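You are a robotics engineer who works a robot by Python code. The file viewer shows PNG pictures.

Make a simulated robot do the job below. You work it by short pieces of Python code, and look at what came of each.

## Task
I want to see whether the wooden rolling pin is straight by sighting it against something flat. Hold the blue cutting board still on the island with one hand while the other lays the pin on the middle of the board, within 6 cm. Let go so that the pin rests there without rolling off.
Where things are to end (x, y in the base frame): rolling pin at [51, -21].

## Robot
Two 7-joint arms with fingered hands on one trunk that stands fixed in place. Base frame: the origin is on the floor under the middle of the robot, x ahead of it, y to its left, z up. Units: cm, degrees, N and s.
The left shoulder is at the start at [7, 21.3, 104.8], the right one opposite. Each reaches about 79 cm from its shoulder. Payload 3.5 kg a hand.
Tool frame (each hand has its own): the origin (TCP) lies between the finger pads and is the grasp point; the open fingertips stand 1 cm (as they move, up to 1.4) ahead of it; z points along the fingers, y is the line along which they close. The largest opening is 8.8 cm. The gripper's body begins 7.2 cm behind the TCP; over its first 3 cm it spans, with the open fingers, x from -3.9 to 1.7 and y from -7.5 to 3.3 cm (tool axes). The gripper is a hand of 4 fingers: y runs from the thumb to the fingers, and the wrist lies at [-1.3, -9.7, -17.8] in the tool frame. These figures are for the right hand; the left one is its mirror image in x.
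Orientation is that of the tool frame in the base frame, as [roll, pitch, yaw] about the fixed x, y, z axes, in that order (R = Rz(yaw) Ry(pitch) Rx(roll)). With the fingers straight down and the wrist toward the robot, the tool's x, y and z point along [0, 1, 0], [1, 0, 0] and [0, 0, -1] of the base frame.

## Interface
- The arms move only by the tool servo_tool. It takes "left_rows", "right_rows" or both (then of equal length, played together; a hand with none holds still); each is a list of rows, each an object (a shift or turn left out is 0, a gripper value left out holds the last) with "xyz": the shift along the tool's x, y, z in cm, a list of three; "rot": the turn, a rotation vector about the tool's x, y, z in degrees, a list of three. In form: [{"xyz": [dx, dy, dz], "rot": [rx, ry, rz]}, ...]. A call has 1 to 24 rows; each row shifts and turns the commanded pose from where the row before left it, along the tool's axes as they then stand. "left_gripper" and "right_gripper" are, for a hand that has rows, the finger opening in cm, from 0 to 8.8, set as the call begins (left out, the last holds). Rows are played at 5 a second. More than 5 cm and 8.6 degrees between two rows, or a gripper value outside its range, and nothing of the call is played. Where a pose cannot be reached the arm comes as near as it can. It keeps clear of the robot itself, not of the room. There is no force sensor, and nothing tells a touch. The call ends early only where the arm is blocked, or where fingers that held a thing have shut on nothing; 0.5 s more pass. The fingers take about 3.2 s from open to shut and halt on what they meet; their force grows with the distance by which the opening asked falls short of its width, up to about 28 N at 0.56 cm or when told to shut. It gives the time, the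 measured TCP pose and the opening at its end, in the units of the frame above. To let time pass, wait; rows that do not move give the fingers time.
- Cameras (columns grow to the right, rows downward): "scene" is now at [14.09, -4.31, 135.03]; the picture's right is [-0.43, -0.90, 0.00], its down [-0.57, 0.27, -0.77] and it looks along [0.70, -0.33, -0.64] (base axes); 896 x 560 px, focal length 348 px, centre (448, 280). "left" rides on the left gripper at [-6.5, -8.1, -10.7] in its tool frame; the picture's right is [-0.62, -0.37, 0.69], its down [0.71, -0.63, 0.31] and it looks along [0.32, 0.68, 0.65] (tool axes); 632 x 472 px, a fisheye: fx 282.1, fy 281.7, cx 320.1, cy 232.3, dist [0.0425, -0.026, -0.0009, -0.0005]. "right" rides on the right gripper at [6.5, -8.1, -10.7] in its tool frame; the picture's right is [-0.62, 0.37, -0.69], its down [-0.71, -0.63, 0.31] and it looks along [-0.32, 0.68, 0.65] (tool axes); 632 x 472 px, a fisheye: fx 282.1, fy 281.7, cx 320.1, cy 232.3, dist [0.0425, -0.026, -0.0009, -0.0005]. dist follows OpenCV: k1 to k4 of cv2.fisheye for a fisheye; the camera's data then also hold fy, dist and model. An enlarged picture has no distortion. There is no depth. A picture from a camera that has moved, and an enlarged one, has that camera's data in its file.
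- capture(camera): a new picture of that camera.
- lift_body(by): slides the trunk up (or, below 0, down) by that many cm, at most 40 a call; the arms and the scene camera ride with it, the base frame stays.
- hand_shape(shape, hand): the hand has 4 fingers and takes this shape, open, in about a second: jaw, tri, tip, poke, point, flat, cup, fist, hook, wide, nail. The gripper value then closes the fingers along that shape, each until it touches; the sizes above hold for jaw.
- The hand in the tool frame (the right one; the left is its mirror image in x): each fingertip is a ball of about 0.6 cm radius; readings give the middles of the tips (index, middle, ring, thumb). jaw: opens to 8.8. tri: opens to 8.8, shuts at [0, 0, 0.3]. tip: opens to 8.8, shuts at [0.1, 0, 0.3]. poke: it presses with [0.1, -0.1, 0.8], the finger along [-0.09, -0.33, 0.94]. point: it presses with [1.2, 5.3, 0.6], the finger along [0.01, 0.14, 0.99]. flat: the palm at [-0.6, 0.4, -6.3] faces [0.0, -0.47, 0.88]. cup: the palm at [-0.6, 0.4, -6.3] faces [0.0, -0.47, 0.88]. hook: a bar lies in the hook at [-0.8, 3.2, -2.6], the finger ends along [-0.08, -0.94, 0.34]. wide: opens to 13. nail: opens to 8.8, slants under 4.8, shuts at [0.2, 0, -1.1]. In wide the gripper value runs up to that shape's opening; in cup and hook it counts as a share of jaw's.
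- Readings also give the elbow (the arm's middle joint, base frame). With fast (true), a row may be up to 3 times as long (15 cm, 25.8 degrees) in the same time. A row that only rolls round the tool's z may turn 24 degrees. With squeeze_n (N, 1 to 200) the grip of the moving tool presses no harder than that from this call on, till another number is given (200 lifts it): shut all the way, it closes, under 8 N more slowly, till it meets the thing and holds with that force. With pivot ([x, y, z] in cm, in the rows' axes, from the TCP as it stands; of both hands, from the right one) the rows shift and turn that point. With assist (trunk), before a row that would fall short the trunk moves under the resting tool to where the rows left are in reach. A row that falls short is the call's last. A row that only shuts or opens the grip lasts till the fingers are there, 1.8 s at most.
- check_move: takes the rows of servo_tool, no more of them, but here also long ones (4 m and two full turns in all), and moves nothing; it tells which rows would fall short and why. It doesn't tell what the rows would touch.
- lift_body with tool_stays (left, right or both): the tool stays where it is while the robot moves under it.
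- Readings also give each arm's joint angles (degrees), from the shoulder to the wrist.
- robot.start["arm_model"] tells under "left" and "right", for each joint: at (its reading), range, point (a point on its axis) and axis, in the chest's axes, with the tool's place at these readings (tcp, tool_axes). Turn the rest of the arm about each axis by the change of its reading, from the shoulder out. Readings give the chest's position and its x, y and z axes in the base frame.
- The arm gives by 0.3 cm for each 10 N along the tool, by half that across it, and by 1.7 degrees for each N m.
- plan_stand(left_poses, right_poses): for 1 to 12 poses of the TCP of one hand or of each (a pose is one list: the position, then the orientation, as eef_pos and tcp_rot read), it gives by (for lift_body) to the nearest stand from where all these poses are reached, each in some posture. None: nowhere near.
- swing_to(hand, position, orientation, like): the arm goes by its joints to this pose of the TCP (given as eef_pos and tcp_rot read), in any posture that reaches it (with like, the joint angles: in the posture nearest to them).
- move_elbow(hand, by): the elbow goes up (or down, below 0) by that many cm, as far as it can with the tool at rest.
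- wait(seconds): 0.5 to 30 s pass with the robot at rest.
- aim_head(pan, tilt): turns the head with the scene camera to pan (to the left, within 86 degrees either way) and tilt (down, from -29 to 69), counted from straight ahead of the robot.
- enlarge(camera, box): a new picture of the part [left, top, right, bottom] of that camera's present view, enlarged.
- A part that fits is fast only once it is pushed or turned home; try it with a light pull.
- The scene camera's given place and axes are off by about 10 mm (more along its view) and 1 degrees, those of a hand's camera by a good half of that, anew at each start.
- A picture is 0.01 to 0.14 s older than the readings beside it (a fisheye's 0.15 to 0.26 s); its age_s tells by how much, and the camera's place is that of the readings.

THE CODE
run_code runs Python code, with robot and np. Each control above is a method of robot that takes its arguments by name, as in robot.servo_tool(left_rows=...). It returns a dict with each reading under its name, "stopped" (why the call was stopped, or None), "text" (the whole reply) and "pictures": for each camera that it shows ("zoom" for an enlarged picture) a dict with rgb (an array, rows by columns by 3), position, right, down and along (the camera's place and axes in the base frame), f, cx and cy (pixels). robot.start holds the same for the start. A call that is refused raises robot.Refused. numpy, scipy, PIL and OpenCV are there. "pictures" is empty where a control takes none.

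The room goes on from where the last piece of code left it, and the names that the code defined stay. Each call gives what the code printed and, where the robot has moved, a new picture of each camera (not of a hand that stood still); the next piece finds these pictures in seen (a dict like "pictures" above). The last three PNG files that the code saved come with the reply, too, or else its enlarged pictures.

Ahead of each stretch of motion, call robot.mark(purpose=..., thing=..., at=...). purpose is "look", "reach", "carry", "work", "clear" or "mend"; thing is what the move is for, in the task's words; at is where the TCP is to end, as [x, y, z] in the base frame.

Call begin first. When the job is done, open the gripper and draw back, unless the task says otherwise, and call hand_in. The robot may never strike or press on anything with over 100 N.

Request:
begin()

```text
The code runs in /workdir/runs/start0.
time: 0.0
left_eef_pos: [56.13, 2.79, 120.46]
left_tcp_rot: [-179.9, -0.1, 90.0]
left_gripper_width: 8.74
left_shape: jaw
left_fingertips: [[-0.45, 4.91, 0.19], [0.96, 4.99, 0.32], [2.35, 4.96, 0.0], [-0.02, -5.04, 0.03]]
left_joint angles: [155.3, -13.5, 27.9, 49.0, 44.1, -63.1, -15.7]
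left_elbow: [21.16, 13.18, 129.52]
right_eef_pos: [41.93, -31.19, 120.06]
right_tcp_rot: [-179.8, 0.0, 90.0]
right_gripper_width: 8.76
right_shape: jaw
right_fingertips: [[0.51, 4.85, 0.19], [-0.92, 4.97, 0.32], [-2.21, 4.94, -0.01], [-0.03, -5.02, 0.13]]
right_joint angles: [169.8, -14.9, -62.0, 88.4, -76.7, -41.4, 21.9]
right_elbow: [13.46, -16.0, 133.22]
trunk travel left (down, up): [-61.1, 22.9]
chest position: [0.29, -0.1, 104.76]
chest axes: [[1.0, 0.0, -0.0025], [0.0, 1.0, 0.0008], [0.0025, -0.0008, 1.0]]
head pan, tilt: [-25.6, 39.3]
at 0 s; pictures: scene, right, left
```

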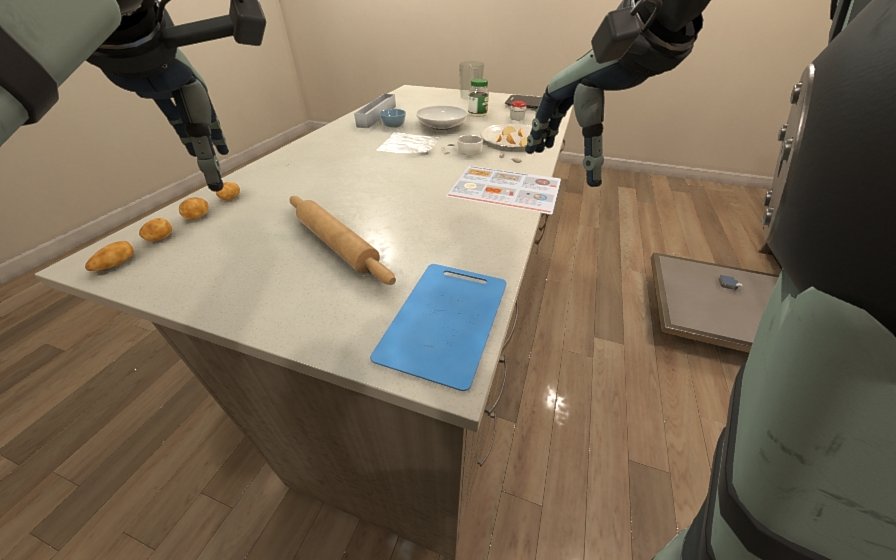

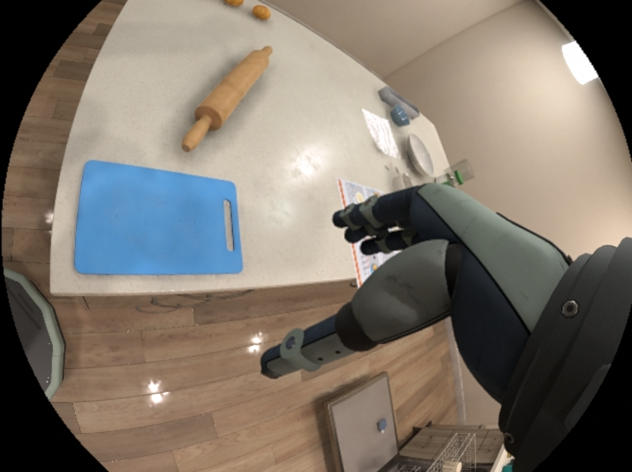

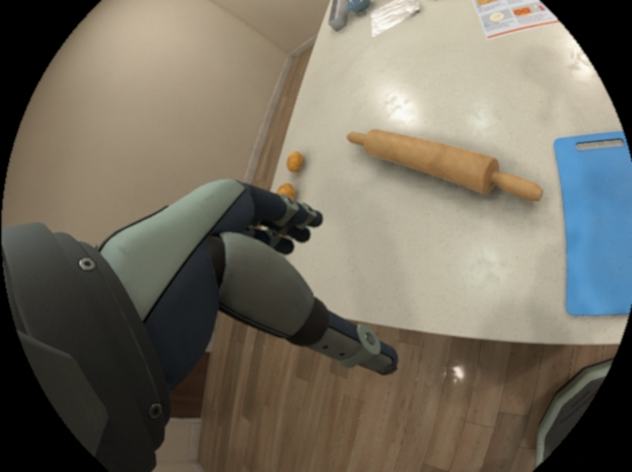

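```python
s=robot.start
for k,v in s.items():
    if k not in('pictures','text'): print(k,v)
for c,p in s['pictures'].items():
    print(c,{k:v for k,v in p.items() if k!='rgb'})
z1=robot.enlarge(camera='scene',box=[270,180,420,300])
z2=robot.enlarge(camera='scene',box=[350,245,530,405])
for z in (z1,z2): print({k:v for k,v in z['pictures']['zoom'].items() if k!='rgb'}, z['pictures']['zoom']['rgb'].shape)
```

```text
stopped None
time 0.0
left_eef_pos [56.13, 2.79, 120.46]
left_tcp_rot [-179.9, -0.1, 90.0]
left_gripper_width 8.74
left_shape jaw
left_fingertips [[-0.45, 4.91, 0.19], [0.96, 4.99, 0.32], [2.35, 4.96, 0.0], [-0.02, -5.04, 0.03]]
left_joint angles [155.3, -13.5, 27.9, 49.0, 44.1, -63.1, -15.7]
left_elbow [21.16, 13.18, 129.52]
right_eef_pos [41.93, -31.19, 120.06]
right_tcp_rot [-179.8, 0.0, 90.0]
right_gripper_width 8.76
right_shape jaw
right_fingertips [[0.51, 4.85, 0.19], [-0.92, 4.97, 0.32], [-2.21, 4.94, -0.01], [-0.03, -5.02, 0.13]]
right_joint angles [169.8, -14.9, -62.0, 88.4, -76.7, -41.4, 21.9]
right_elbow [13.46, -16.0, 133.22]
trunk travel left (down, up) [-61.1, 22.9]
chest position [0.29, -0.1, 104.76]
chest axes [[1.0, 0.0, -0.0025], [0.0, 1.0, 0.0008], [0.0025, -0.0008, 1.0]]
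head pan, tilt [-25.6, 39.3]
arm_model {'left': {'at': [155.3, -13.48, 27.9, 49.04, 44.05, -63.06, -15.67], 'range': [[-66.0, 170.0], [-23.0, 147.0], [-147.0, 147.0], [2.0, 144.0], [-84.0, 84.0], [-115.0, 115.0], [-172.0, 172.0]], 'point': [[6.74, 14.63, 0.02], [6.74, 21.38, 0.02], [10.32, 19.32, 7.85], [20.86, 13.2, 24.77], [38.87, 2.56, 32.64], [45.79, 4.31, 33.78], [49.12, 4.3, 29.4]], 'axis': [[0.0, -1.0, 0.0008], [-0.9095, 0.0003, 0.4157], [-0.4042, 0.2323, -0.8847], [0.5112, 0.8594, -0.0079], [-0.1919, 0.1231, 0.9736], [0.2151, -0.9627, 0.1642], [-0.6049, 0.0006, 0.7963]], 'slides': [False, False, False, False, False, False, False], 'tcp': [55.55, 3.03, 16.04], 'tool_axes': [[0.0, 1.0, -0.0008], [1.0, 0.0, 0.0039], [0.0039, -0.0008, -1.0]]}, 'right': {'at': [169.83, -14.89, -61.99, 88.43, -76.68, -41.38, 21.92], 'range': [[-66.0, 170.0], [-23.0, 147.0], [-147.0, 147.0], [2.0, 144.0], [-84.0, 84.0], [-115.0, 115.0], [-172.0, 172.0]], 'point': [[6.74, -14.45, 0.04], [6.74, -21.2, 0.05], [8.23, -18.92, 8.47], [13.16, -16.07, 28.54], [24.82, -33.99, 35.01], [31.64, -32.21, 33.37], [34.96, -32.22, 28.99]], 'axis': [[0.0, -1.0, 0.0008], [0.9847, -0.0001, -0.1741], [0.1682, 0.2577, 0.9515], [0.8484, 0.4536, -0.2729], [-0.1544, -0.281, -0.9472], [0.2973, -0.9275, 0.2267], [0.605, -0.0007, -0.7963]], 'slides': [False, False, False, False, False, False, False], 'tcp': [41.39, -30.97, 15.62], 'tool_axes': [[0.0001, 1.0, -0.0009], [1.0, -0.0001, 0.0039], [0.0039, -0.0009, -1.0]]}}
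scene {'position': array([ 14.09,  -4.31, 135.03]), 'right': array([-4.321e-01, -9.018e-01,  3.000e-04]), 'down': array([-0.5737,  0.2746, -0.7717]), 'along': array([ 0.6958, -0.3336, -0.636 ]), 'f': 348.1, 'cx': 448.0, 'cy': 280.0, 'age_s': 0.022}
right {'position': array([ 33.91, -24.66, 130.88]), 'right': array([ 0.3701, -0.6197,  0.6921]), 'down': array([-0.6305, -0.7147, -0.3028]), 'along': array([ 0.6822, -0.3243, -0.6552]), 'f': 282.1, 'cx': 320.1, 'cy': 232.3, 'fy': 281.7, 'dist': array([ 0.0425, -0.026 , -0.0009, -0.0005]), 'model': 'fisheye', 'age_s': 0.202}
left {'position': array([ 47.86,  -3.81, 131.39]), 'right': array([-0.3684, -0.6205, -0.6923]), 'down': array([-0.6314,  0.7136, -0.3036]), 'along': array([ 0.6824,  0.3252, -0.6547]), 'f': 282.1, 'cx': 320.1, 'cy': 232.3, 'fy': 281.7, 'dist': array([ 0.0425, -0.026 , -0.0009, -0.0005]), 'model': 'fisheye', 'age_s': 0.207}
{'position': array([ 14.09,  -4.31, 135.03]), 'right': array([-4.321e-01, -9.018e-01,  3.000e-04]), 'down': array([-0.5737,  0.2746, -0.7717]), 'along': array([ 0.6958, -0.3336, -0.636 ]), 'f': 1624.7, 'cx': 928.7, 'cy': 466.7, 'age_s': 0.022} (560, 896, 3)
{'position': array([ 14.09,  -4.31, 135.03]), 'right': array([-4.321e-01, -9.018e-01,  3.000e-04]), 'down': array([-0.5737,  0.2746, -0.7717]), 'along': array([ 0.6958, -0.3336, -0.636 ]), 'f': 1218.5, 'cx': 476.0, 'cy': 122.5, 'age_s': 0.022} (560, 896, 3)
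at 0 s; pictures: 002_zoom.png, 003_zoom.png
```

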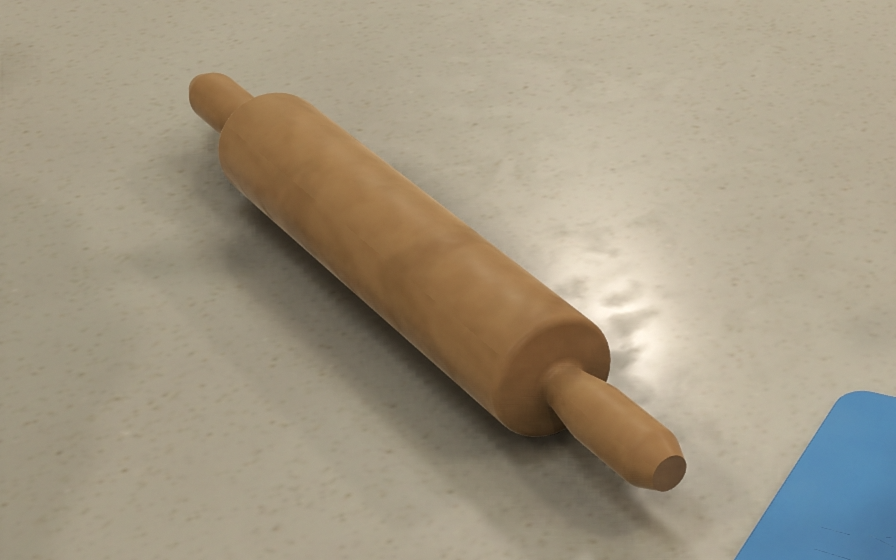

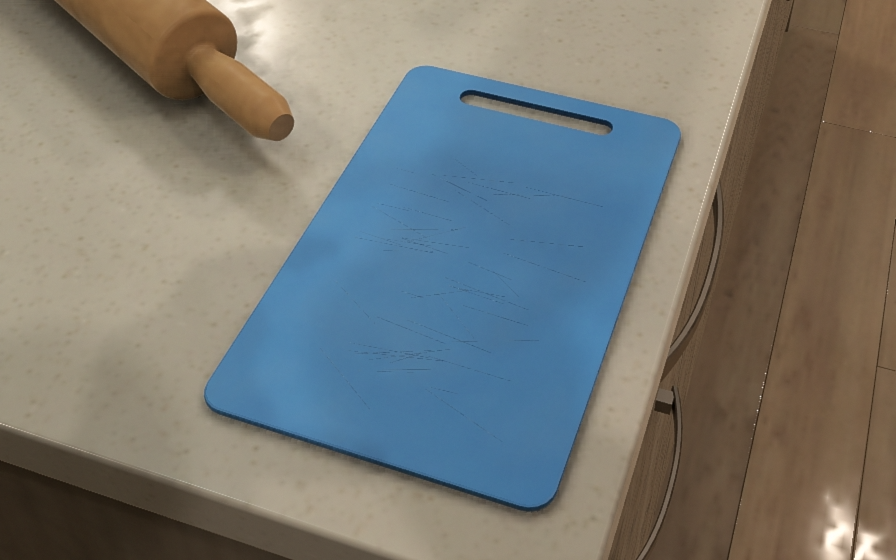

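```python
z3=robot.enlarge(camera='right',box=[50,30,300,300])
z4=robot.enlarge(camera='left',box=[335,100,632,330])
for z in (z3,z4): print({k:v for k,v in z['pictures']['zoom'].items() if k!='rgb'}, z['pictures']['zoom']['rgb'].shape)
```

```text
{'position': array([ 33.91, -24.66, 130.88]), 'right': array([ 0.3701, -0.6197,  0.6921]), 'down': array([-0.6305, -0.7147, -0.3028]), 'along': array([ 0.6822, -0.3243, -0.6552]), 'f': 252.7, 'cx': 541.7, 'cy': 541.7, 'age_s': 0.202} (632, 632, 3)
{'position': array([ 47.86,  -3.81, 131.39]), 'right': array([-0.3684, -0.6205, -0.6923]), 'down': array([-0.6314,  0.7136, -0.3036]), 'along': array([ 0.6824,  0.3252, -0.6547]), 'f': 147.4, 'cx': 315.8, 'cy': 315.8, 'age_s': 0.207} (632, 632, 3)
at 0 s; pictures: 004_zoom.png, 005_zoom.png
```

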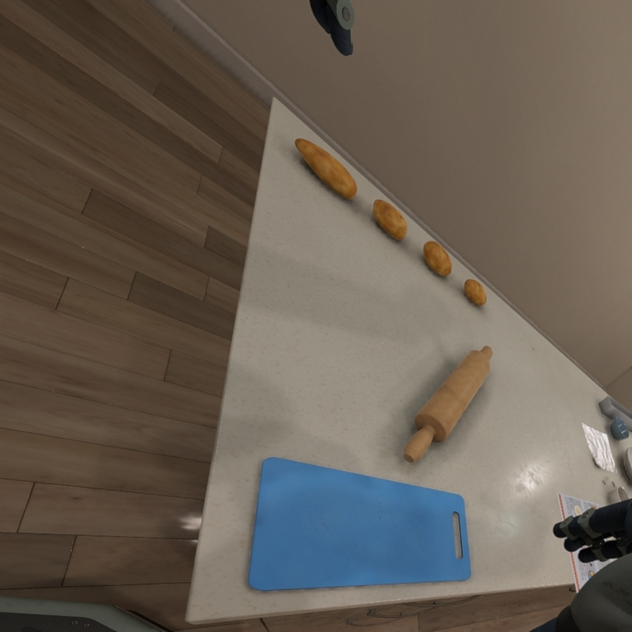

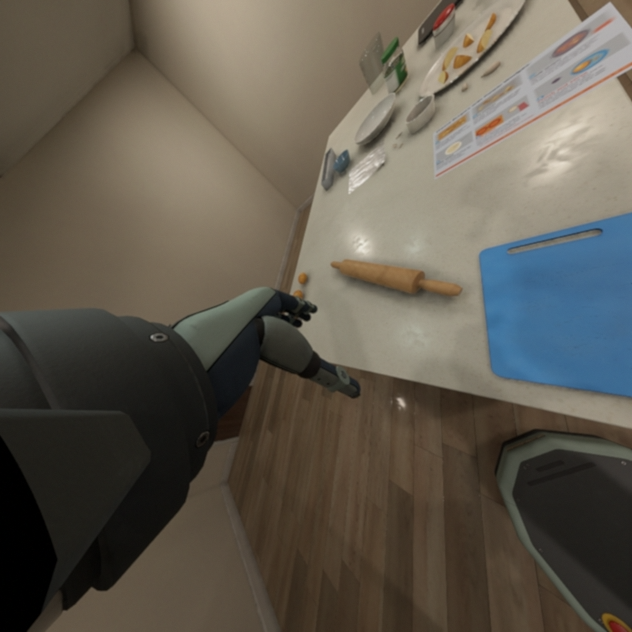

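```python
import cv2
from PIL import Image
from scipy.spatial.transform import Rotation as Rot
def ray(p,u,v):
    if p.get('model')=='fisheye':
        K=np.array([[p['f'],0,p['cx']],[0,p['fy'],p['cy']],[0,0,1.]])
        x=(u-p['cx'])/p['f'];y=(v-p['cy'])/p['fy'];td=np.hypot(x,y);k=p['dist'];t=td
        for _ in range(30):
            t-= (t*(1+k[0]*t**2+k[1]*t**4+k[2]*t**6+k[3]*t**8)-td)/(1+3*k[0]*t**2+5*k[1]*t**4+7*k[2]*t**6+9*k[3]*t**8)
        d=np.array([x/td*np.sin(t),y/td*np.sin(t),np.cos(t)])
    else:
        d=np.array([(u-p['cx'])/p['f'],(v-p['cy'])/p['f'],1.])
    d=d[0]*np.array(p['right'])+d[1]*np.array(p['down'])+d[2]*np.array(p['along'])
    return np.array(p['position'],float),d/np.linalg.norm(d)
def proj(p,P):
    d=np.asarray(P,float)-p['position']
    x=d@p['right'];y=d@p['down'];z=d@p['along']
    if p.get('model')=='fisheye':
        r=np.hypot(x,y);t=np.arctan2(r,z);k=p['dist'];td=t*(1+k[0]*t**2+k[1]*t**4+k[2]*t**6+k[3]*t**8)
        return np.stack([p['cx']+p['f']*td*x/r,p['cy']+p['fy']*td*y/r],-1)
    return np.stack([p['cx']+p['f']*x/z,p['cy']+p['f']*y/z],-1)
def tri(rs):
    A=np.zeros((3,3));b=np.zeros(3)
    for o,d in rs:
        M=np.eye(3)-np.outer(d,d);A+=M;b+=M@o
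    P=np.linalg.solve(A,b)
    return P,[round(float(np.linalg.norm(np.cross(P-o,d))),2) for o,d in rs]
def onz(r,z):
    o,d=r;return o+d*(z-o[2])/d[2]
S,Rr,L=[s['pictures'][k] for k in('scene','right','left')]
Z1,Z2,Z3,Z4=[z['pictures']['zoom'] for z in(z1,z2,z3,z4)]
np.set_printoptions(precision=2,suppress=True)
print('near tip',tri([ray(Z1,669,473),ray(Z3,411,457),ray(L,542,194)]))
print('far tip',tri([ray(Z1,203,87),ray(Z3,489,349),ray(L,347,136.5)]))
print('slot L',tri([ray(Z2,461,94),ray(Z3,456,512),ray(Z4,507,251)]))
print('slot R',tri([ray(Z2,613,126),ray(Z3,459,559),ray(Z4,603,231)]))
print('island NR',tri([ray(S,478,424),ray(Z3,188,621)]))
print('island NL',tri([ray(S,35,274),ray(Z3,274,97)]))
print('board NL',tri([ray(Z2,207,402),ray(Z3,266,460),ray(Z4,494,374)]))
print('board FL',tri([ray(Z2,415,67),ray(Z3,462,496),ray(Z4,481,251)]))
print('board NR',tri([ray(Z2,547,506),ray(Z3,252,587)]))
print('board FR',tri([ray(Z2,679,123),ray(Z3,469,578)]))
```

```text
near tip (array([ 59.94, -15.48,  96.46]), [0.2, 0.5, 0.69])
far tip (array([96.9 , -3.78, 97.58]), [0.52, 0.59, 1.0])
slot L (array([ 61.  , -25.64,  93.96]), [0.52, 0.35, 0.84])
slot R (array([ 54.86, -31.33,  94.12]), [0.69, 0.29, 0.96])
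island NR (array([ 33.06, -17.57,  92.22]), [0.12, 0.12])
island NL (array([94.15, 43.77, 94.07]), [0.01, 0.01])
board NL (array([47.73, -7.7 , 93.27]), [0.33, 0.24, 0.52])
board FL (array([ 64.06, -24.3 ,  94.21]), [0.46, 0.41, 0.85])
board NR (array([ 37.38, -18.36,  93.52]), [0.17, 0.17])
board FR (array([ 53.15, -34.56,  95.21]), [0.04, 0.04])
at 0 s; pictures: none, as the robot has not moved
```

```python
z5=robot.enlarge(camera='right',box=[170,35,290,160])
z6=robot.enlarge(camera='left',box=[340,110,550,215])
z7=robot.enlarge(camera='right',box=[70,150,250,285])
Z5,Z6,Z7=[z['pictures']['zoom'] for z in(z5,z6,z7)]
for z in (Z5,Z6,Z7): print({k:v for k,v in z.items() if k!='rgb'}, z['rgb'].shape)
```

```text
{'position': array([ 33.91, -24.66, 130.88]), 'right': array([ 0.37, -0.62,  0.69]), 'down': array([-0.63, -0.71, -0.3 ]), 'along': array([ 0.68, -0.32, -0.66]), 'f': 940.5, 'cx': 701.1, 'cy': 878.8, 'age_s': 0.202} (632, 632, 3)
{'position': array([ 47.86,  -3.81, 131.39]), 'right': array([-0.37, -0.62, -0.69]), 'down': array([-0.63,  0.71, -0.3 ]), 'along': array([ 0.68,  0.33, -0.65]), 'f': 596.0, 'cx': -42.4, 'cy': 513.8, 'age_s': 0.207} (632, 632, 3)
{'position': array([ 33.91, -24.66, 130.88]), 'right': array([ 0.37, -0.62,  0.69]), 'down': array([-0.63, -0.71, -0.3 ]), 'along': array([ 0.68, -0.32, -0.66]), 'f': 638.7, 'cx': 793.5, 'cy': 365.0, 'age_s': 0.202} (632, 632, 3)
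at 0 s; pictures: 006_zoom.png, 007_zoom.png, 008_zoom.png
```

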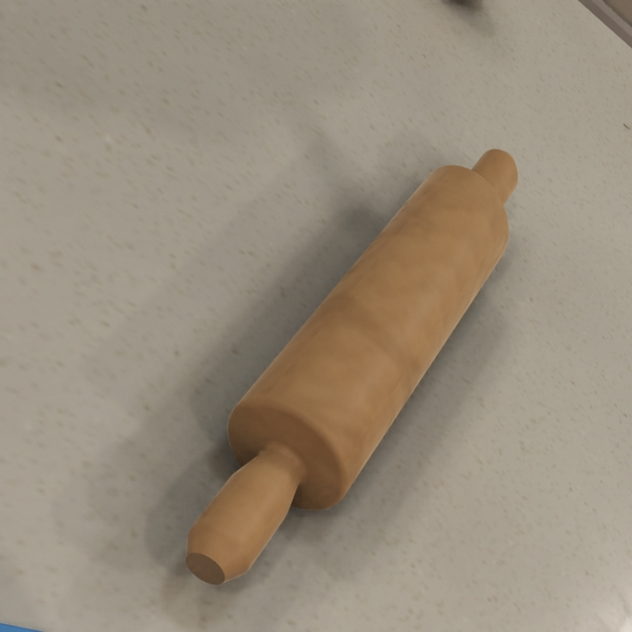

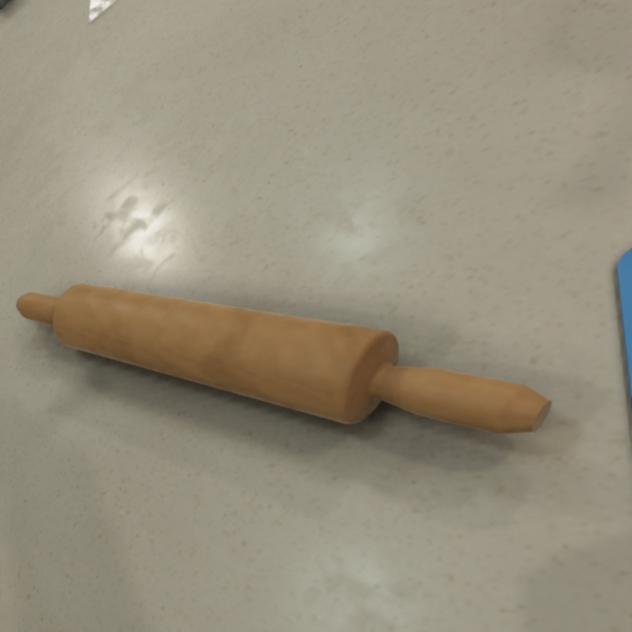

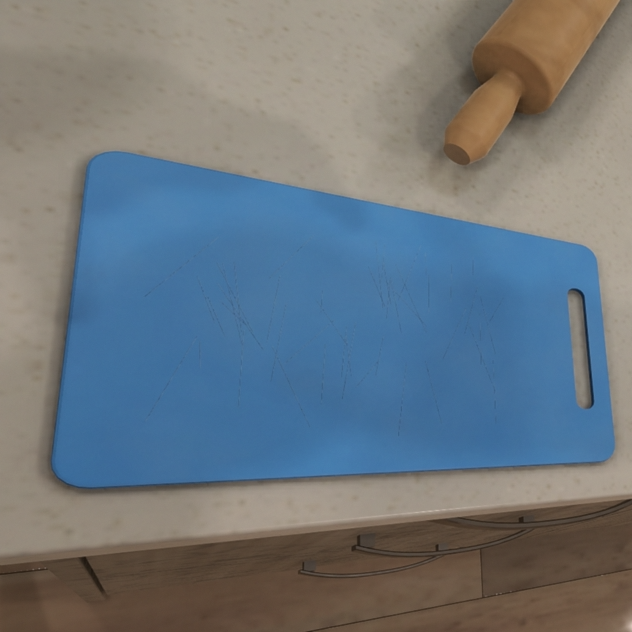

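```python
from scipy.optimize import least_squares
z8=robot.enlarge(camera='left',box=[540,125,630,215]); Z8=z8['pictures']['zoom']
def contour(img,kind,step=12):
    hsv=cv2.cvtColor(img,cv2.COLOR_RGB2HSV).astype(int)
    f=img.astype(float)
    if kind=='blue': m=(f[...,2]-f[...,0])>35
    else: m=(hsv[...,1]>85)&(hsv[...,0]>8)&(hsv[...,0]<22)
    m=cv2.morphologyEx(m.astype(np.uint8),cv2.MORPH_OPEN,np.ones((3,3),np.uint8))
    cs,_=cv2.findContours(m,cv2.RETR_EXTERNAL,cv2.CHAIN_APPROX_NONE)
    c=max(cs,key=cv2.contourArea)[:,0,:].astype(float)
    h,w=m.shape
    c=c[(c[:,0]>3)&(c[:,0]<w-4)&(c[:,1]>3)&(c[:,1]<h-4)]
    return c[::step]+0.5
def corr(p,e):
    q=dict(p);R=Rot.from_rotvec(np.radians(e[3:])).as_matrix()
    q['position']=np.array(p['position'])+e[:3]
    for k in('right','down','along'): q[k]=R@np.array(p[k])
    return q
def rays(p,uv): 
    return np.array([ray(p,u,v)[1] for u,v in uv])
cams={'s':S,'r':Rr,'l':L}
bobs=[('s',rays(Z2,contour(Z2['rgb'],'blue',20))),('r',rays(Z7,contour(Z7['rgb'],'blue',20))),('l',rays(L,contour(L['rgb'],'blue',8)))]
pobs=[('s',Z1,contour(Z1['rgb'],'pin',14)),('r',Z5,contour(Z5['rgb'],'pin',12)),('l',Z6,contour(Z6['rgb'],'pin',12))]
ims=[]
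for c,p,uv in pobs:
    im=p['rgb'].copy()
    for u,v in uv: cv2.circle(im,(int(u),int(v)),2,(255,0,0),-1)
    ims.append(im[:560])
Image.fromarray(np.hstack(ims)).save('c.png')
```

```text
at 0 s; pictures: none, as the robot has not moved
```

View /workdir/runs/start0

```text
11M	/workdir/runs/start0
1.2M	/workdir/runs/start0/c.png
4.0K	/workdir/runs/start0/now.json
6.2M	/workdir/runs/start0/pics
4.0K	/workdir/runs/start0/pics/000_left.json
328K	/workdir/runs/start0/pics/000_left.png
4.0K	/workdir/runs/start0/pics/000_right.json
356K	/workdir/runs/start0/pics/000_right.png
4.0K	/workdir/runs/start0/pics/000_scene.json
620K	/workdir/runs/start0/pics/000_scene.png
4.0K	/workdir/runs/start0/pics/001_left.json
328K	/workdir/runs/start0/pics/001_left.png
4.0K	/workdir/runs/start0/pics/001_right.json
360K	/workdir/runs/start0/pics/001_right.png
4.0K	/workdir/runs/start0/pics/001_scene.json
620K	/workdir/runs/start0/pics/001_scene.png
4.0K	/workdir/runs/start0/pics/002_zoom.json
528K	/workdir/runs/start0/pics/002_zoom.png
4.0K	/workdir/runs/start0/pics/003_zoom.json
556K	/workdir/runs/start0/pics/003_zoom.png
4.0K	/workdir/runs/start0/pics/004_zoom.json
452K	/workdir/runs/start0/pics/004_zoom.png
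4.0K	/workdir/runs/start0/pics/005_zoom.json
436K	/workdir/runs/start0/pics/005_zoom.png
4.0K	/workdir/runs/start0/pics/006_zoom.json
416K	/workdir/runs/start0/pics/006_zoom.png
4.0K	/workdir/runs/start0/pics/007_zoom.json
400K	/workdir/runs/start0/pics/007_zoom.png
4.0K	/workdir/runs/start0/pics/008_zoom.json
412K	/workdir/runs/start0/pics/008_zoom.png
4.0K	/workdir/runs/start0/pics/009_zoom.json
476K	/workdir/runs/start0/pics/009_zoom.png
0	/workdir/runs/start0/printed.txt
```

View /workdir/runs/start0/c.png

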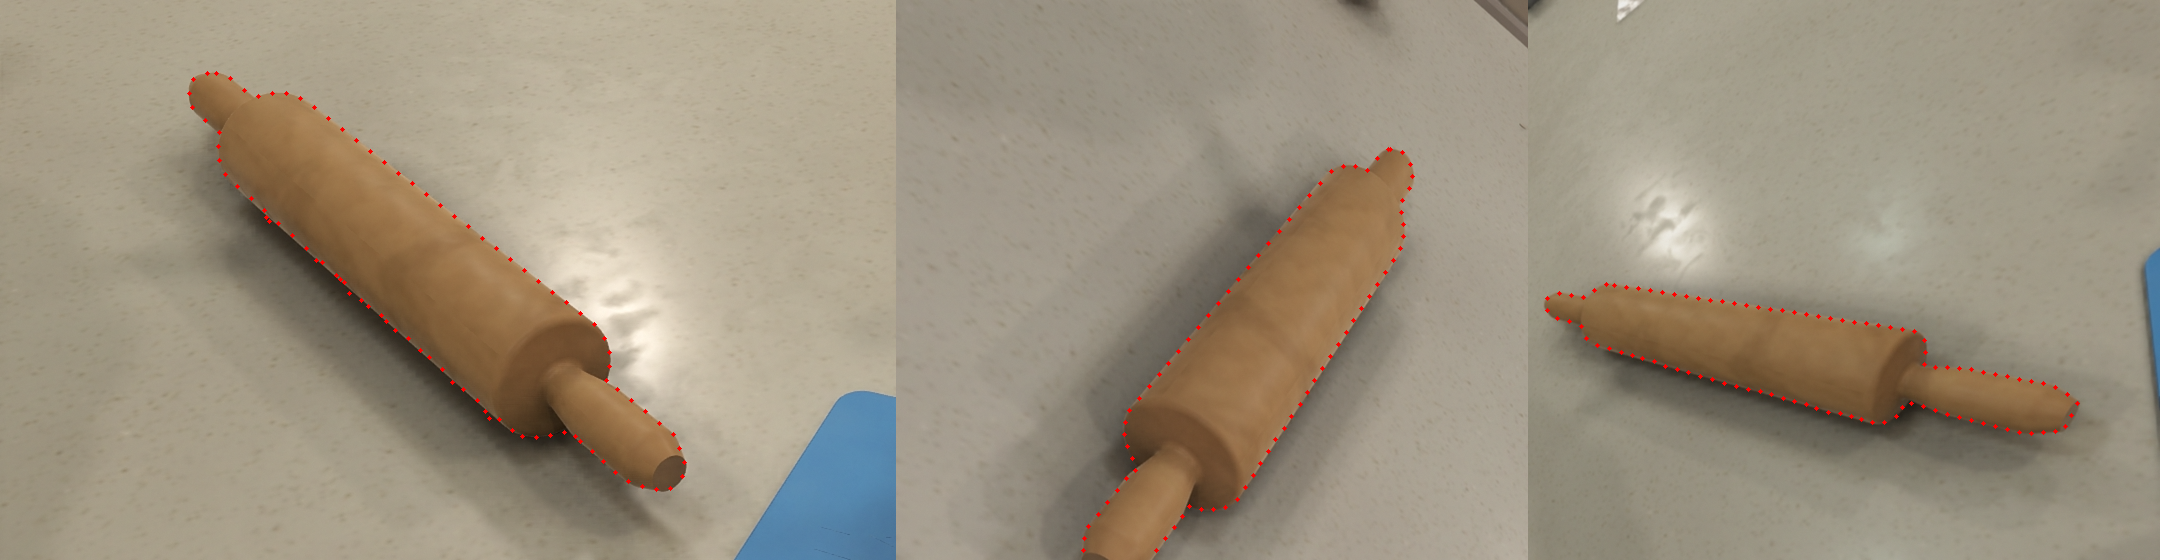

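```python
def pin_sdf(P,c,yaw,r,hb,ht,rh,pitch=0):
    a=np.array([np.cos(np.radians(yaw))*np.cos(np.radians(pitch)),np.sin(np.radians(yaw))*np.cos(np.radians(pitch)),np.sin(np.radians(pitch))])
    d=P-c;t=d@a;rho=np.linalg.norm(d-t[...,None]*a,axis=-1);t=np.abs(t)
    e=0.3
    q1=t-(hb-e);q2=rho-(r-e)
    b=np.hypot(np.maximum(q1,0),np.maximum(q2,0))+np.minimum(np.maximum(q1,q2),0)-e
    pr=np.interp(t,[hb,hb+0.8,hb+0.4*(ht-hb),ht-1.1,ht],[0.8*rh,0.75*rh,rh,rh,0.58*rh])
    q1=t-ht;q2=rho-pr
    h=np.hypot(np.maximum(q1,0),np.maximum(q2,0))+np.minimum(np.maximum(q1,q2),0)
    return np.minimum(b,h)
def pin_res(o,D,*a,**k):
    c=a[0];d0=np.linalg.norm(c-o)
    ts=np.linspace(max(d0-22,1),d0+22,111)
    f=pin_sdf(o+D[:,None,:]*ts[None,:,None],*a,**k)
    t0=ts[f.argmin(1)]
    ts=t0[:,None]+np.linspace(-.4,.4,41)[None]
    return pin_sdf(o+D[:,None,:]*ts[...,None],*a,**k).min(1)
def board_sdf(P,bx,by,yaw,hl,hw,e):
    c,s_=np.cos(np.radians(yaw)),np.sin(np.radians(yaw))
    u=(P[...,0]-bx)*c+(P[...,1]-by)*s_;v=-(P[...,0]-bx)*s_+(P[...,1]-by)*c
    q1=abs(u)-(hl-e);q2=abs(v)-(hw-e)
    return np.hypot(np.maximum(q1,0),np.maximum(q2,0))+np.minimum(np.maximum(q1,q2),0)-e
pr_=[(c,rays(p,uv)) for c,p,uv in pobs]
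tips=[('s',ray(Z1,669,473)[1]),('r',ray(Z5,205,568)[1]),('l',ray(Z6,541.5,415.5)[1])]
far=[[('s',ray(S,35,274)[1]),('r',ray(Z3,274,97)[1])],
     [('s',ray(S,447,195.5)[1]),('r',ray(Rr,338.5,178.5)[1]),('l',ray(L,487,39)[1])],
     [('s',ray(S,376,150.5)[1]),('r',ray(Rr,361.5,108)[1]),('l',ray(L,371.5,37.5)[1])]]
def unpack(x):
    return {'s':x[0:6],'r':x[6:12],'l':x[12:18]},x[18],x[19],x[20:26],x[26:33]
def res(x):
    E,zt,th,B,Pn=unpack(x);out=[]
    O={c:cams[c]['position']+E[c][:3] for c in E};RR={c:Rot.from_rotvec(np.radians(E[c][3:])).as_matrix() for c in E}
    for c,D in bobs:
        D=D@RR[c].T;o=O[c]
        f=[board_sdf(o+D*((z-o[2])/D[:,2])[:,None],*B) for z in(zt,zt+th)]
        out+=list(np.minimum(*f)/(0.08 if c!='l' else 0.2))
    cc=np.array([Pn[0],Pn[1],zt+Pn[3]])
    for c,D in pr_:
        out+=list(pin_res(O[c],D@RR[c].T,cc,*Pn[2:])/0.08)
    tp=cc-Pn[5]*np.array([np.cos(np.radians(Pn[2])),np.sin(np.radians(Pn[2])),0])
    for c,d in tips: out+=list(np.cross(tp-O[c],RR[c]@d)/0.05)
    for i,ob in enumerate(far):
        P=np.array([x[33+2*i],x[34+2*i],zt])
        for c,d in ob: out+=list(np.cross(P-O[c],RR[c]@d)/0.3)
    for c in E:
        k=1 if c=='s' else 0.55
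        out+=list(E[c][:3]/(0.7*k))+list(E[c][3:]/(0.65*k))
    out.append((th-0.6)/0.3)
    return np.array(out)
x0=np.r_[np.zeros(18),93.5,0.6,50.5,-21.3,-45,12.5,8,1.2,78,-9.6,17.5,2.6,12,19.5,1.2]
for ob in far: x0=np.r_[x0,onz((cams[ob[0][0]]['position'],ob[0][1]),93.5)[:2]]
sol=least_squares(res,x0,loss='soft_l1',f_scale=2,diff_step=None,max_nfev=60)
print(unpack(sol.x),sol.cost,len(sol.fun))
print(np.sqrt(np.diag(np.linalg.inv(sol.jac.T@sol.jac)))[18:33])
```

```text
({'s': array([ 0.64, -0.1 , -0.28,  0.27,  0.9 ,  0.08]), 'r': array([ 0.12,  0.3 , -0.26, -0.2 ,  0.56, -0.17]), 'l': array([-0.32, -0.25,  0.36, -0.27, -0.68,  0.15])}, np.float64(92.7880669295968), np.float64(0.46679267689301324), array([ 50.78, -21.38, -45.21,  12.11,   7.6 ,   1.08]), array([79.59, -9.63, 16.86,  2.66, 12.69, 20.37,  1.22])) 65.68537320295331 508
[0.45 0.08 0.3  0.32 0.25 0.11 0.07 0.08 0.4  0.35 0.24 0.02 0.09 0.13
 0.01]
at 0 s; pictures: none, as the robot has not moved
```

```python
E,zt,th,B,Pn=unpack(sol.x)
AM=s['arm_model'];CH=np.array(s['chest position']);CA=np.array(s['chest axes']).T
def fk(h,q,lift=0,full=False):
    m=AM[h];R=np.eye(3);t=np.zeros(3);pts=[]
    for i in range(7):
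        p=np.array(m['point'][i]);a=np.array(m['axis'][i]);a=a/np.linalg.norm(a)
        pts.append(R@p+t)
        Ri=Rot.from_rotvec(a*np.radians(q[i]-m['at'][i])).as_matrix()
        t=t+R@(p-Ri@p);R=R@Ri
    c=CH+[0,0,lift]
    P=CA@(R@np.array(m['tcp'])+t)+c;T=CA@R@np.array(m['tool_axes']).T
    if full: return P,T,np.array(pts)@CA.T+c
    return P,T
def ik(h,P,T,lift=0,q0=None,freelift=False,marg=3):
    rg=np.array(AM[h]['range']);lo=rg[:,0]+marg;hi=rg[:,1]-marg
    q0=np.clip(np.array(AM[h]['at'] if q0 is None else q0,float),lo+.01,hi-.01)
    def f(x):
        p,t=fk(h,x[:7],x[7] if freelift else lift)
        return np.r_[p-P,np.degrees(Rot.from_matrix(t@T.T).as_rotvec())*0.3,(x[:7]-q0)*0.0005]
    if freelift: r=least_squares(f,np.r_[q0,lift],bounds=(np.r_[lo,-60],np.r_[hi,22]),max_nfev=80)
    else: r=least_squares(f,q0,bounds=(lo,hi),max_nfev=80)
    return r.x,np.linalg.norm(r.fun[:6])
print(fk('right',s['right_joint angles'],full=True))
def eul(T): return [float(v) for v in Rot.from_matrix(T).as_euler('xyz',degrees=True)]
def Rz(a): return Rot.from_euler('z',a,degrees=True).as_matrix()
def Rx(a): return Rot.from_euler('x',a,degrees=True).as_matrix()
def Ry(a): return Rot.from_euler('y',a,degrees=True).as_matrix()
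def graspR(a,delta,roll):
    # in the pin's frame (x along the pin); fingers on the right, thumb on the left
    a=np.radians(a);z=np.array([np.cos(a),0,-np.sin(a)]);y=np.array([0,-1.,0]);x=np.cross(y,z)
    return Rx(-roll)@Rz(delta)@np.c_[x,y,z]
pc=np.array([Pn[0],Pn[1],zt+Pn[3]]);pyaw=Pn[2];pa=Rz(pyaw)[:,0]
for a in(55,60,65):
  for dl in(6,12):
    for ss in(0,1.5,3,4.5):
        T=Rz(pyaw)@graspR(a,dl,5);P=pc-ss*pa
        q,e=ik('right',P,T,5,freelift=True,q0=[100,-10,-60,30,0,0,0])
        ps=robot.plan_stand(right_poses=[[float(v) for v in P]+eul(T)])
        print(a,dl,ss,q.round(0),round(e,2),ps['text'][:100])
zz=robot.enlarge(camera='scene',box=[490,0,730,200])
zz=robot.enlarge(camera='scene',box=[60,0,300,200])
```

```text
(array([ 41.72, -31.08, 120.25]), array([[-0.,  1.,  0.],
       [ 1.,  0., -0.],
       [-0.,  0., -1.]]), array([[  7.03, -14.55, 104.77],
       [  7.03, -21.3 , 104.78],
       [  8.55, -19.03, 113.19],
       [ 13.54, -16.19, 133.25],
       [ 25.21, -34.11, 139.69],
       [ 32.03, -32.33, 138.03],
       [ 35.33, -32.33, 133.64]]))
55 6 0 [ 94. -20. -44.  11.  -0. -51. 108.   3.] 1.08 by: None
55 6 1.5 [ 93. -20. -41.   9.   5. -54. 102.   3.] 0.0 by: None
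55 6 3 [102. -20. -27.   5.  23. -62.  77.  -7.] 0.0 by: None
55 6 4.5 [107. -20. -24.   5.  28. -66.  70. -12.] 0.0 by: None
55 12 0 [ 94. -19. -40.  11.  -0. -47. 101.   4.] 0.5 by: None
55 12 1.5 [ 92. -20. -17.   9.  29. -44.  69.   5.] 0.0 by: None
55 12 3 [107. -20. -11.  11.  34. -52.  58.  -8.] 0.0 by: None
55 12 4.5 [116. -20.  -7.  18.  36. -53.  54. -13.] 0.0 by: 0.0
60 6 0 [ 94. -20. -43.  11.  -0. -53. 105.   4.] 1.95 by: None
60 6 1.5 [ 94. -20. -43.  10.  -0. -55. 105.   4.] 0.86 by: None
60 6 3 [ 92. -20. -35.   6.  15. -59.  89.   4.] 0.0 by: None
60 6 4.5 [103. -20. -29.   5.  22. -68.  75.  -7.] 0.0 by: None
60 12 0 [ 94. -19. -40.  11.  -0. -49.  98.   4.] 1.37 by: None
60 12 1.5 [ 95. -19. -39.  11.  -0. -52.  98.   5.] 0.28 by: None
60 12 3 [ 94. -20. -19.   5.  32. -53.  63.   2.] 0.0 by: None
60 12 4.5 [106. -20. -17.   7.  34. -61.  56.  -8.] 0.0 by: None
65 6 0 [ 94. -20. -42.  11.  -0. -54. 102.   4.] 2.84 by: None
65 6 1.5 [ 94. -20. -42.  10.  -0. -57. 102.   5.] 1.77 by: None
65 6 3 [ 94. -20. -42.   9.  -1. -60. 102.   5.] 0.72 by: None
65 6 4.5 [ 95. -20. -34.   5.  16. -66.  83.   1.] 0.0 by: None
65 12 0 [ 94. -19. -39.  11.  -0. -51.  95.   5.] 2.27 by: None
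65 12 1.5 [ 95. -19. -39.  11.  -0. -54.  95.   5.] 1.19 by: None
65 12 3 [ 95. -20. -39.  11.   0. -56.  95.   5.] 0.12 by: None
65 12 4.5 [ 98. -20. -23.   5.  29. -63.  62.  -2.] 0.0 by: None
at 0 s; pictures: scene, 034_zoom.png, 035_zoom.png
```

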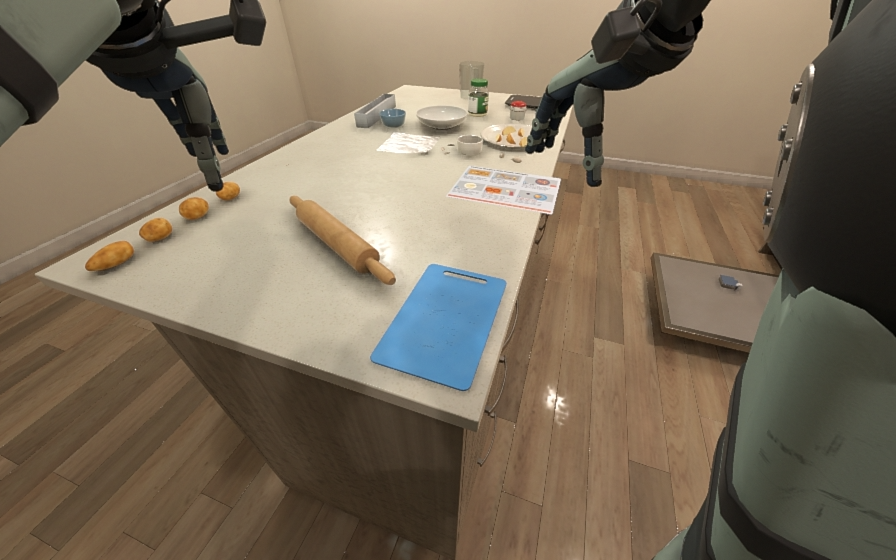

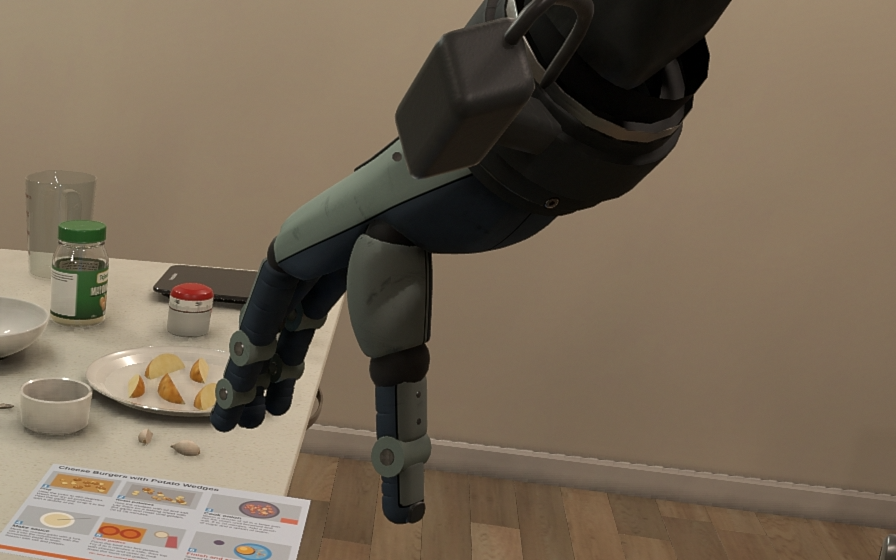

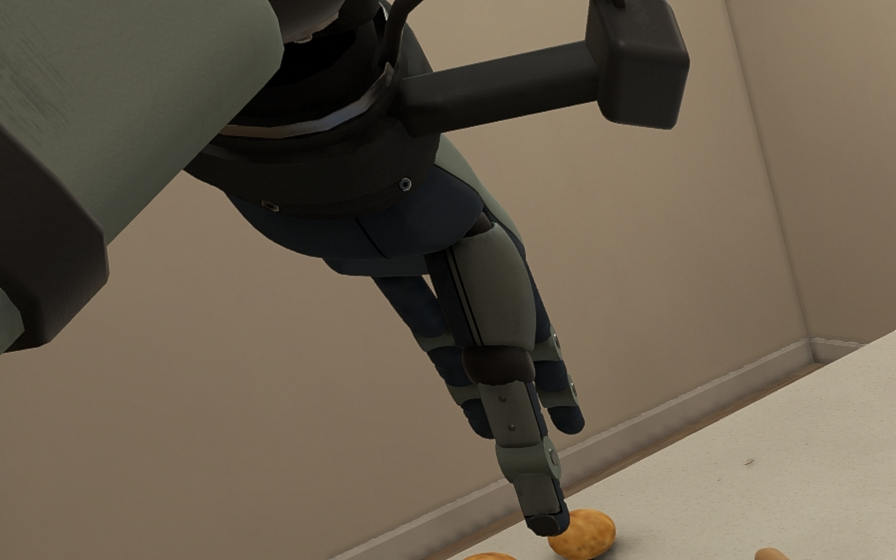

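```python
H1=robot.enlarge(camera='scene',box=[515,55,625,165])['pictures']['zoom']
H2=robot.enlarge(camera='scene',box=[115,65,245,195])['pictures']['zoom']
H3=robot.enlarge(camera='right',box=[320,165,470,300])['pictures']['zoom']
```

```text
at 0 s; pictures: 037_zoom.png, 038_zoom.png, 039_zoom.png
```

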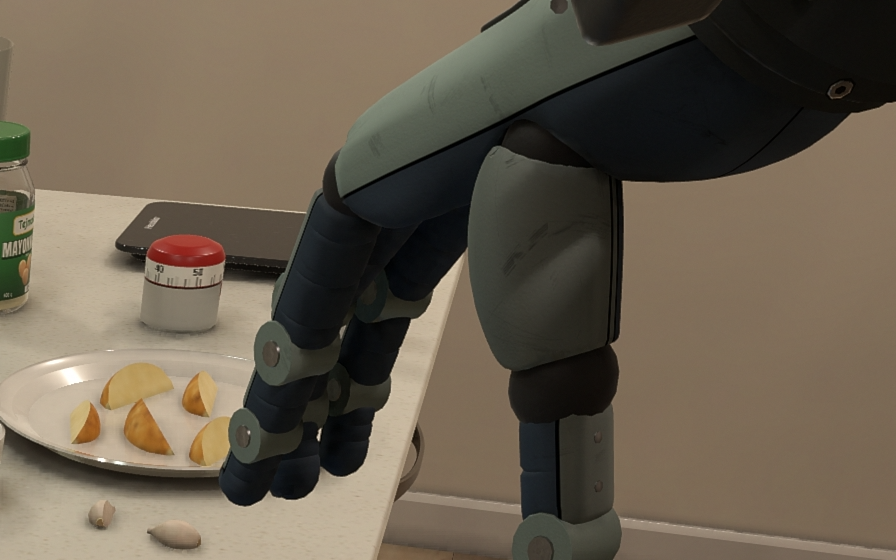

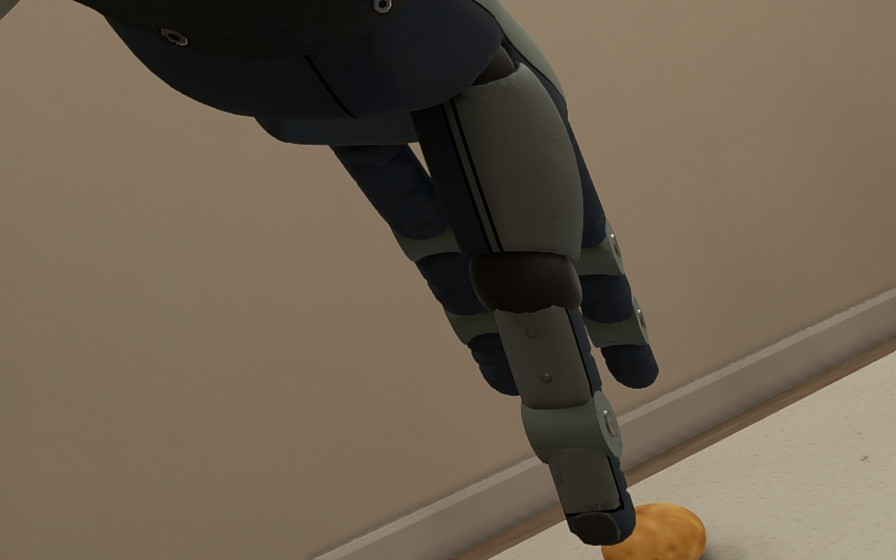

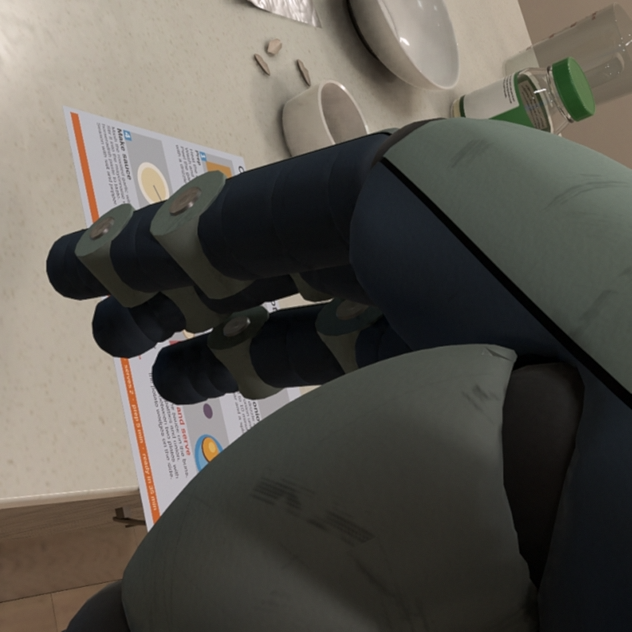

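```python
def pose(r,h): return np.array(r[h+'_eef_pos'],float),Rot.from_euler('xyz',r[h+'_tcp_rot'],degrees=True).as_matrix()
def tray(p,u,v,h,e):
    o,d=ray(corr(p,e),u,v);P,T=pose(s,h);o=T.T@(o-P);d=T.T@d
    if h=='left': o=o*[-1,1,1];d=d*[-1,1,1]
    return o,d
pts={'itip':((244,482),(634,365),(80,265)),'rtip':((343,453),(503,372),(183,372)),
 'rDIP':((358,390),(477,325),(243,352)),'rPIP':((393,297),(428,240),(355,345)),'rMCP':((455,205),(365,135),None),
 'iDIP':((268,432),(615,325),(120,255)),'iPIP':((297,350),(590,255),(210,235))}
for k,(a,b,c) in pts.items():
    r=[tray(H1,*a,'right',E['s']),tray(H2,*b,'left',E['s'])]
    print(k,tri(r), tri([r[0],tray(H3,*c,'right',E['r'])]) if c else '')
for uv in[(256,120),(280,140),(330,144),(160,80),(230,112)]:
    o,d=tray(H2,*uv,'left',E['s'])
    print(uv,[(o+d*(y-o[1])/d[1]).round(1) for y in(-5,-2,0,1.5)])
```

```text
itip (array([ 1.4 ,  4.39, -0.31]), [0.14, 0.14]) (array([ 0.84,  5.03, -0.13]), [0.05, 0.05])
rtip (array([-1.48,  4.64, -0.47]), [0.11, 0.11]) (array([-1.76,  4.93, -0.44]), [0.02, 0.02])
rDIP (array([-1.57,  4.62, -1.74]), [0.21, 0.21]) (array([-1.41,  4.43, -2.02]), [0.02, 0.02])
rPIP (array([-1.65,  4.18, -3.8 ]), [0.18, 0.18]) (array([-1.45,  3.86, -4.04]), [0.08, 0.08])
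rMCP (array([-1.61,  2.87, -6.08]), [0.05, 0.05]) 
iDIP (array([ 1.42,  3.82, -1.52]), [0.17, 0.17]) (array([ 1.12,  4.14, -1.55]), [0.03, 0.03])
iPIP (array([ 1.59,  3.11, -3.38]), [0.2, 0.2]) (array([ 1.13,  3.6 , -3.37]), [0.05, 0.05])
(256, 120) [array([-1.5, -5. , -7.9]), array([-2.2, -2. , -7.4]), array([-2.7,  0. , -7.1]), array([-3.1,  1.5, -6.8])]
(280, 140) [array([-1.3, -5. , -7.6]), array([-2. , -2. , -7.1]), array([-2.5,  0. , -6.7]), array([-2.8,  1.5, -6.4])]
(330, 144) [array([-0.6, -5. , -7.5]), array([-1.3, -2. , -6.9]), array([-1.7,  0. , -6.5]), array([-2. ,  1.5, -6.3])]
(160, 80) [array([-2.5, -5. , -8.6]), array([-3.3, -2. , -8.2]), array([-3.9,  0. , -7.9]), array([-4.3,  1.5, -7.6])]
(230, 112) [array([-1.8, -5. , -8.1]), array([-2.6, -2. , -7.6]), array([-3. ,  0. , -7.2]), array([-3.4,  1.5, -7. ])]
at 0 s; pictures: none, as the robot has not moved
```

```python
from scipy.spatial.transform import Slerp
def rows_from(P0,T0,ps):
    out=[]
    for P,T in ps:
        out.append({'xyz':[float(v) for v in T0.T@(P-P0)],'rot':[float(v) for v in np.degrees(Rot.from_matrix(T0.T@T).as_rotvec())]})
        P0,T0=P,T
    return out
def slerp(T0,T1,u): return T0@Rot.from_rotvec(Rot.from_matrix(T0.T@T1).as_rotvec()*u).as_matrix()
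def ease(u): u=np.clip(u,0,1);return u*u*(3-2*u)
PR0,TR0=pose(s,'right');PL0,TL0=pose(s,'left')
for a,dl,ss in[(55,10,1),(55,10,1.5),(55,10,2),(55,10,3),(55,10,4)]:
    T=Rz(pyaw)@graspR(a,dl,4);P=pc-ss*pa+[0,0,0.45]
    pre=P+[0,0,7]-4*pa
    r=robot.check_move(right_rows=rows_from(PR0,TR0,[(pre,T),(P,T)]))
    print(a,dl,ss,P,r['text'])
print({k:v for k,v in r.items() if k!='pictures'})
```

```text
55 10 1 [78.63 -9.92 95.9 ] right hand would fall short: row 1, 2 (row 1: the arm would meet the robot's body; short by 37.4 cm and 63.0 degrees; another posture of the arm reaches the last pose; with assist the robot looks for a place from which the rows are in reach)
right fingertips at the last pose, as now bent (base frame): [[81.3, -13.9, 96.6], [80.4, -14.6, 95.8], [79.3, -15.2, 95.2], [76.4, -5.3, 95.7]]
55 10 1.5 [ 78.15 -10.06  95.9 ] right hand would fall short: row 1, 2 (row 1: the arm would meet the robot's body; short by 37.0 cm and 63.0 degrees; another posture of the arm reaches the last pose; with assist the robot looks for a place from which the rows are in reach)
right fingertips at the last pose, as now bent (base frame): [[80.9, -14.1, 96.6], [79.9, -14.7, 95.8], [78.8, -15.3, 95.2], [76.0, -5.5, 95.7]]
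55 10 2 [ 77.68 -10.21  95.9 ] right hand would fall short: row 1, 2 (row 1: the arm would meet the robot's body; short by 36.6 cm and 63.0 degrees; another posture of the arm reaches the last pose; with assist the robot looks for a place from which the rows are in reach)
right fingertips at the last pose, as now bent (base frame): [[80.4, -14.2, 96.6], [79.5, -14.8, 95.8], [78.3, -15.5, 95.2], [75.5, -5.6, 95.7]]
55 10 3 [ 76.72 -10.5   95.9 ] right hand would fall short: row 1, 2 (row 1: the arm would meet the robot's body; short by 35.8 cm and 63.0 degrees; another posture of the arm reaches the last pose; with assist the robot looks for a place from which the rows are in reach)
right fingertips at the last pose, as now bent (base frame): [[79.4, -14.5, 96.6], [78.5, -15.1, 95.8], [77.3, -15.8, 95.2], [74.5, -5.9, 95.7]]
55 10 4 [ 75.76 -10.79  95.9 ] right hand would fall short: row 1, 2 (row 1: the arm would meet the robot's body; short by 35.0 cm and 63.0 degrees; another posture of the arm reaches the last pose; with assist the robot looks for a place from which the rows are in reach)
right fingertips at the last pose, as now bent (base frame): [[78.5, -14.8, 96.6], [77.5, -15.4, 95.8], [76.4, -16.1, 95.2], [73.6, -6.2, 95.7]]
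{'stopped': None, 'text': "right hand would fall short: row 1, 2 (row 1: the arm would meet the robot's body; short by 35.0 cm and 63.0 degrees; another posture of the arm reaches the last pose; with assist the robot looks for a place from which the rows are in reach)\nright fingertips at the last pose, as now bent (base frame): [[78.5, -14.8, 96.6], [77.5, -15.4, 95.8], [76.4, -16.1, 95.2], [73.6, -6.2, 95.7]]", 'right hand would fall short': "row 1, 2 (row 1: the arm would meet the robot's body; short by 35.0 cm and 63.0 degrees; another posture of the arm reaches the last pose; with assist the robot looks for a place from which the rows are in reach)", 'right fingertips at the last pose, as now bent (base frame)': [[78.5, -14.8, 96.6], [77.5, -15.4, 95.8], [76.4, -16.1, 95.2], [73.6, -6.2, 95.7]]}
at 0 s; pictures: scene
```

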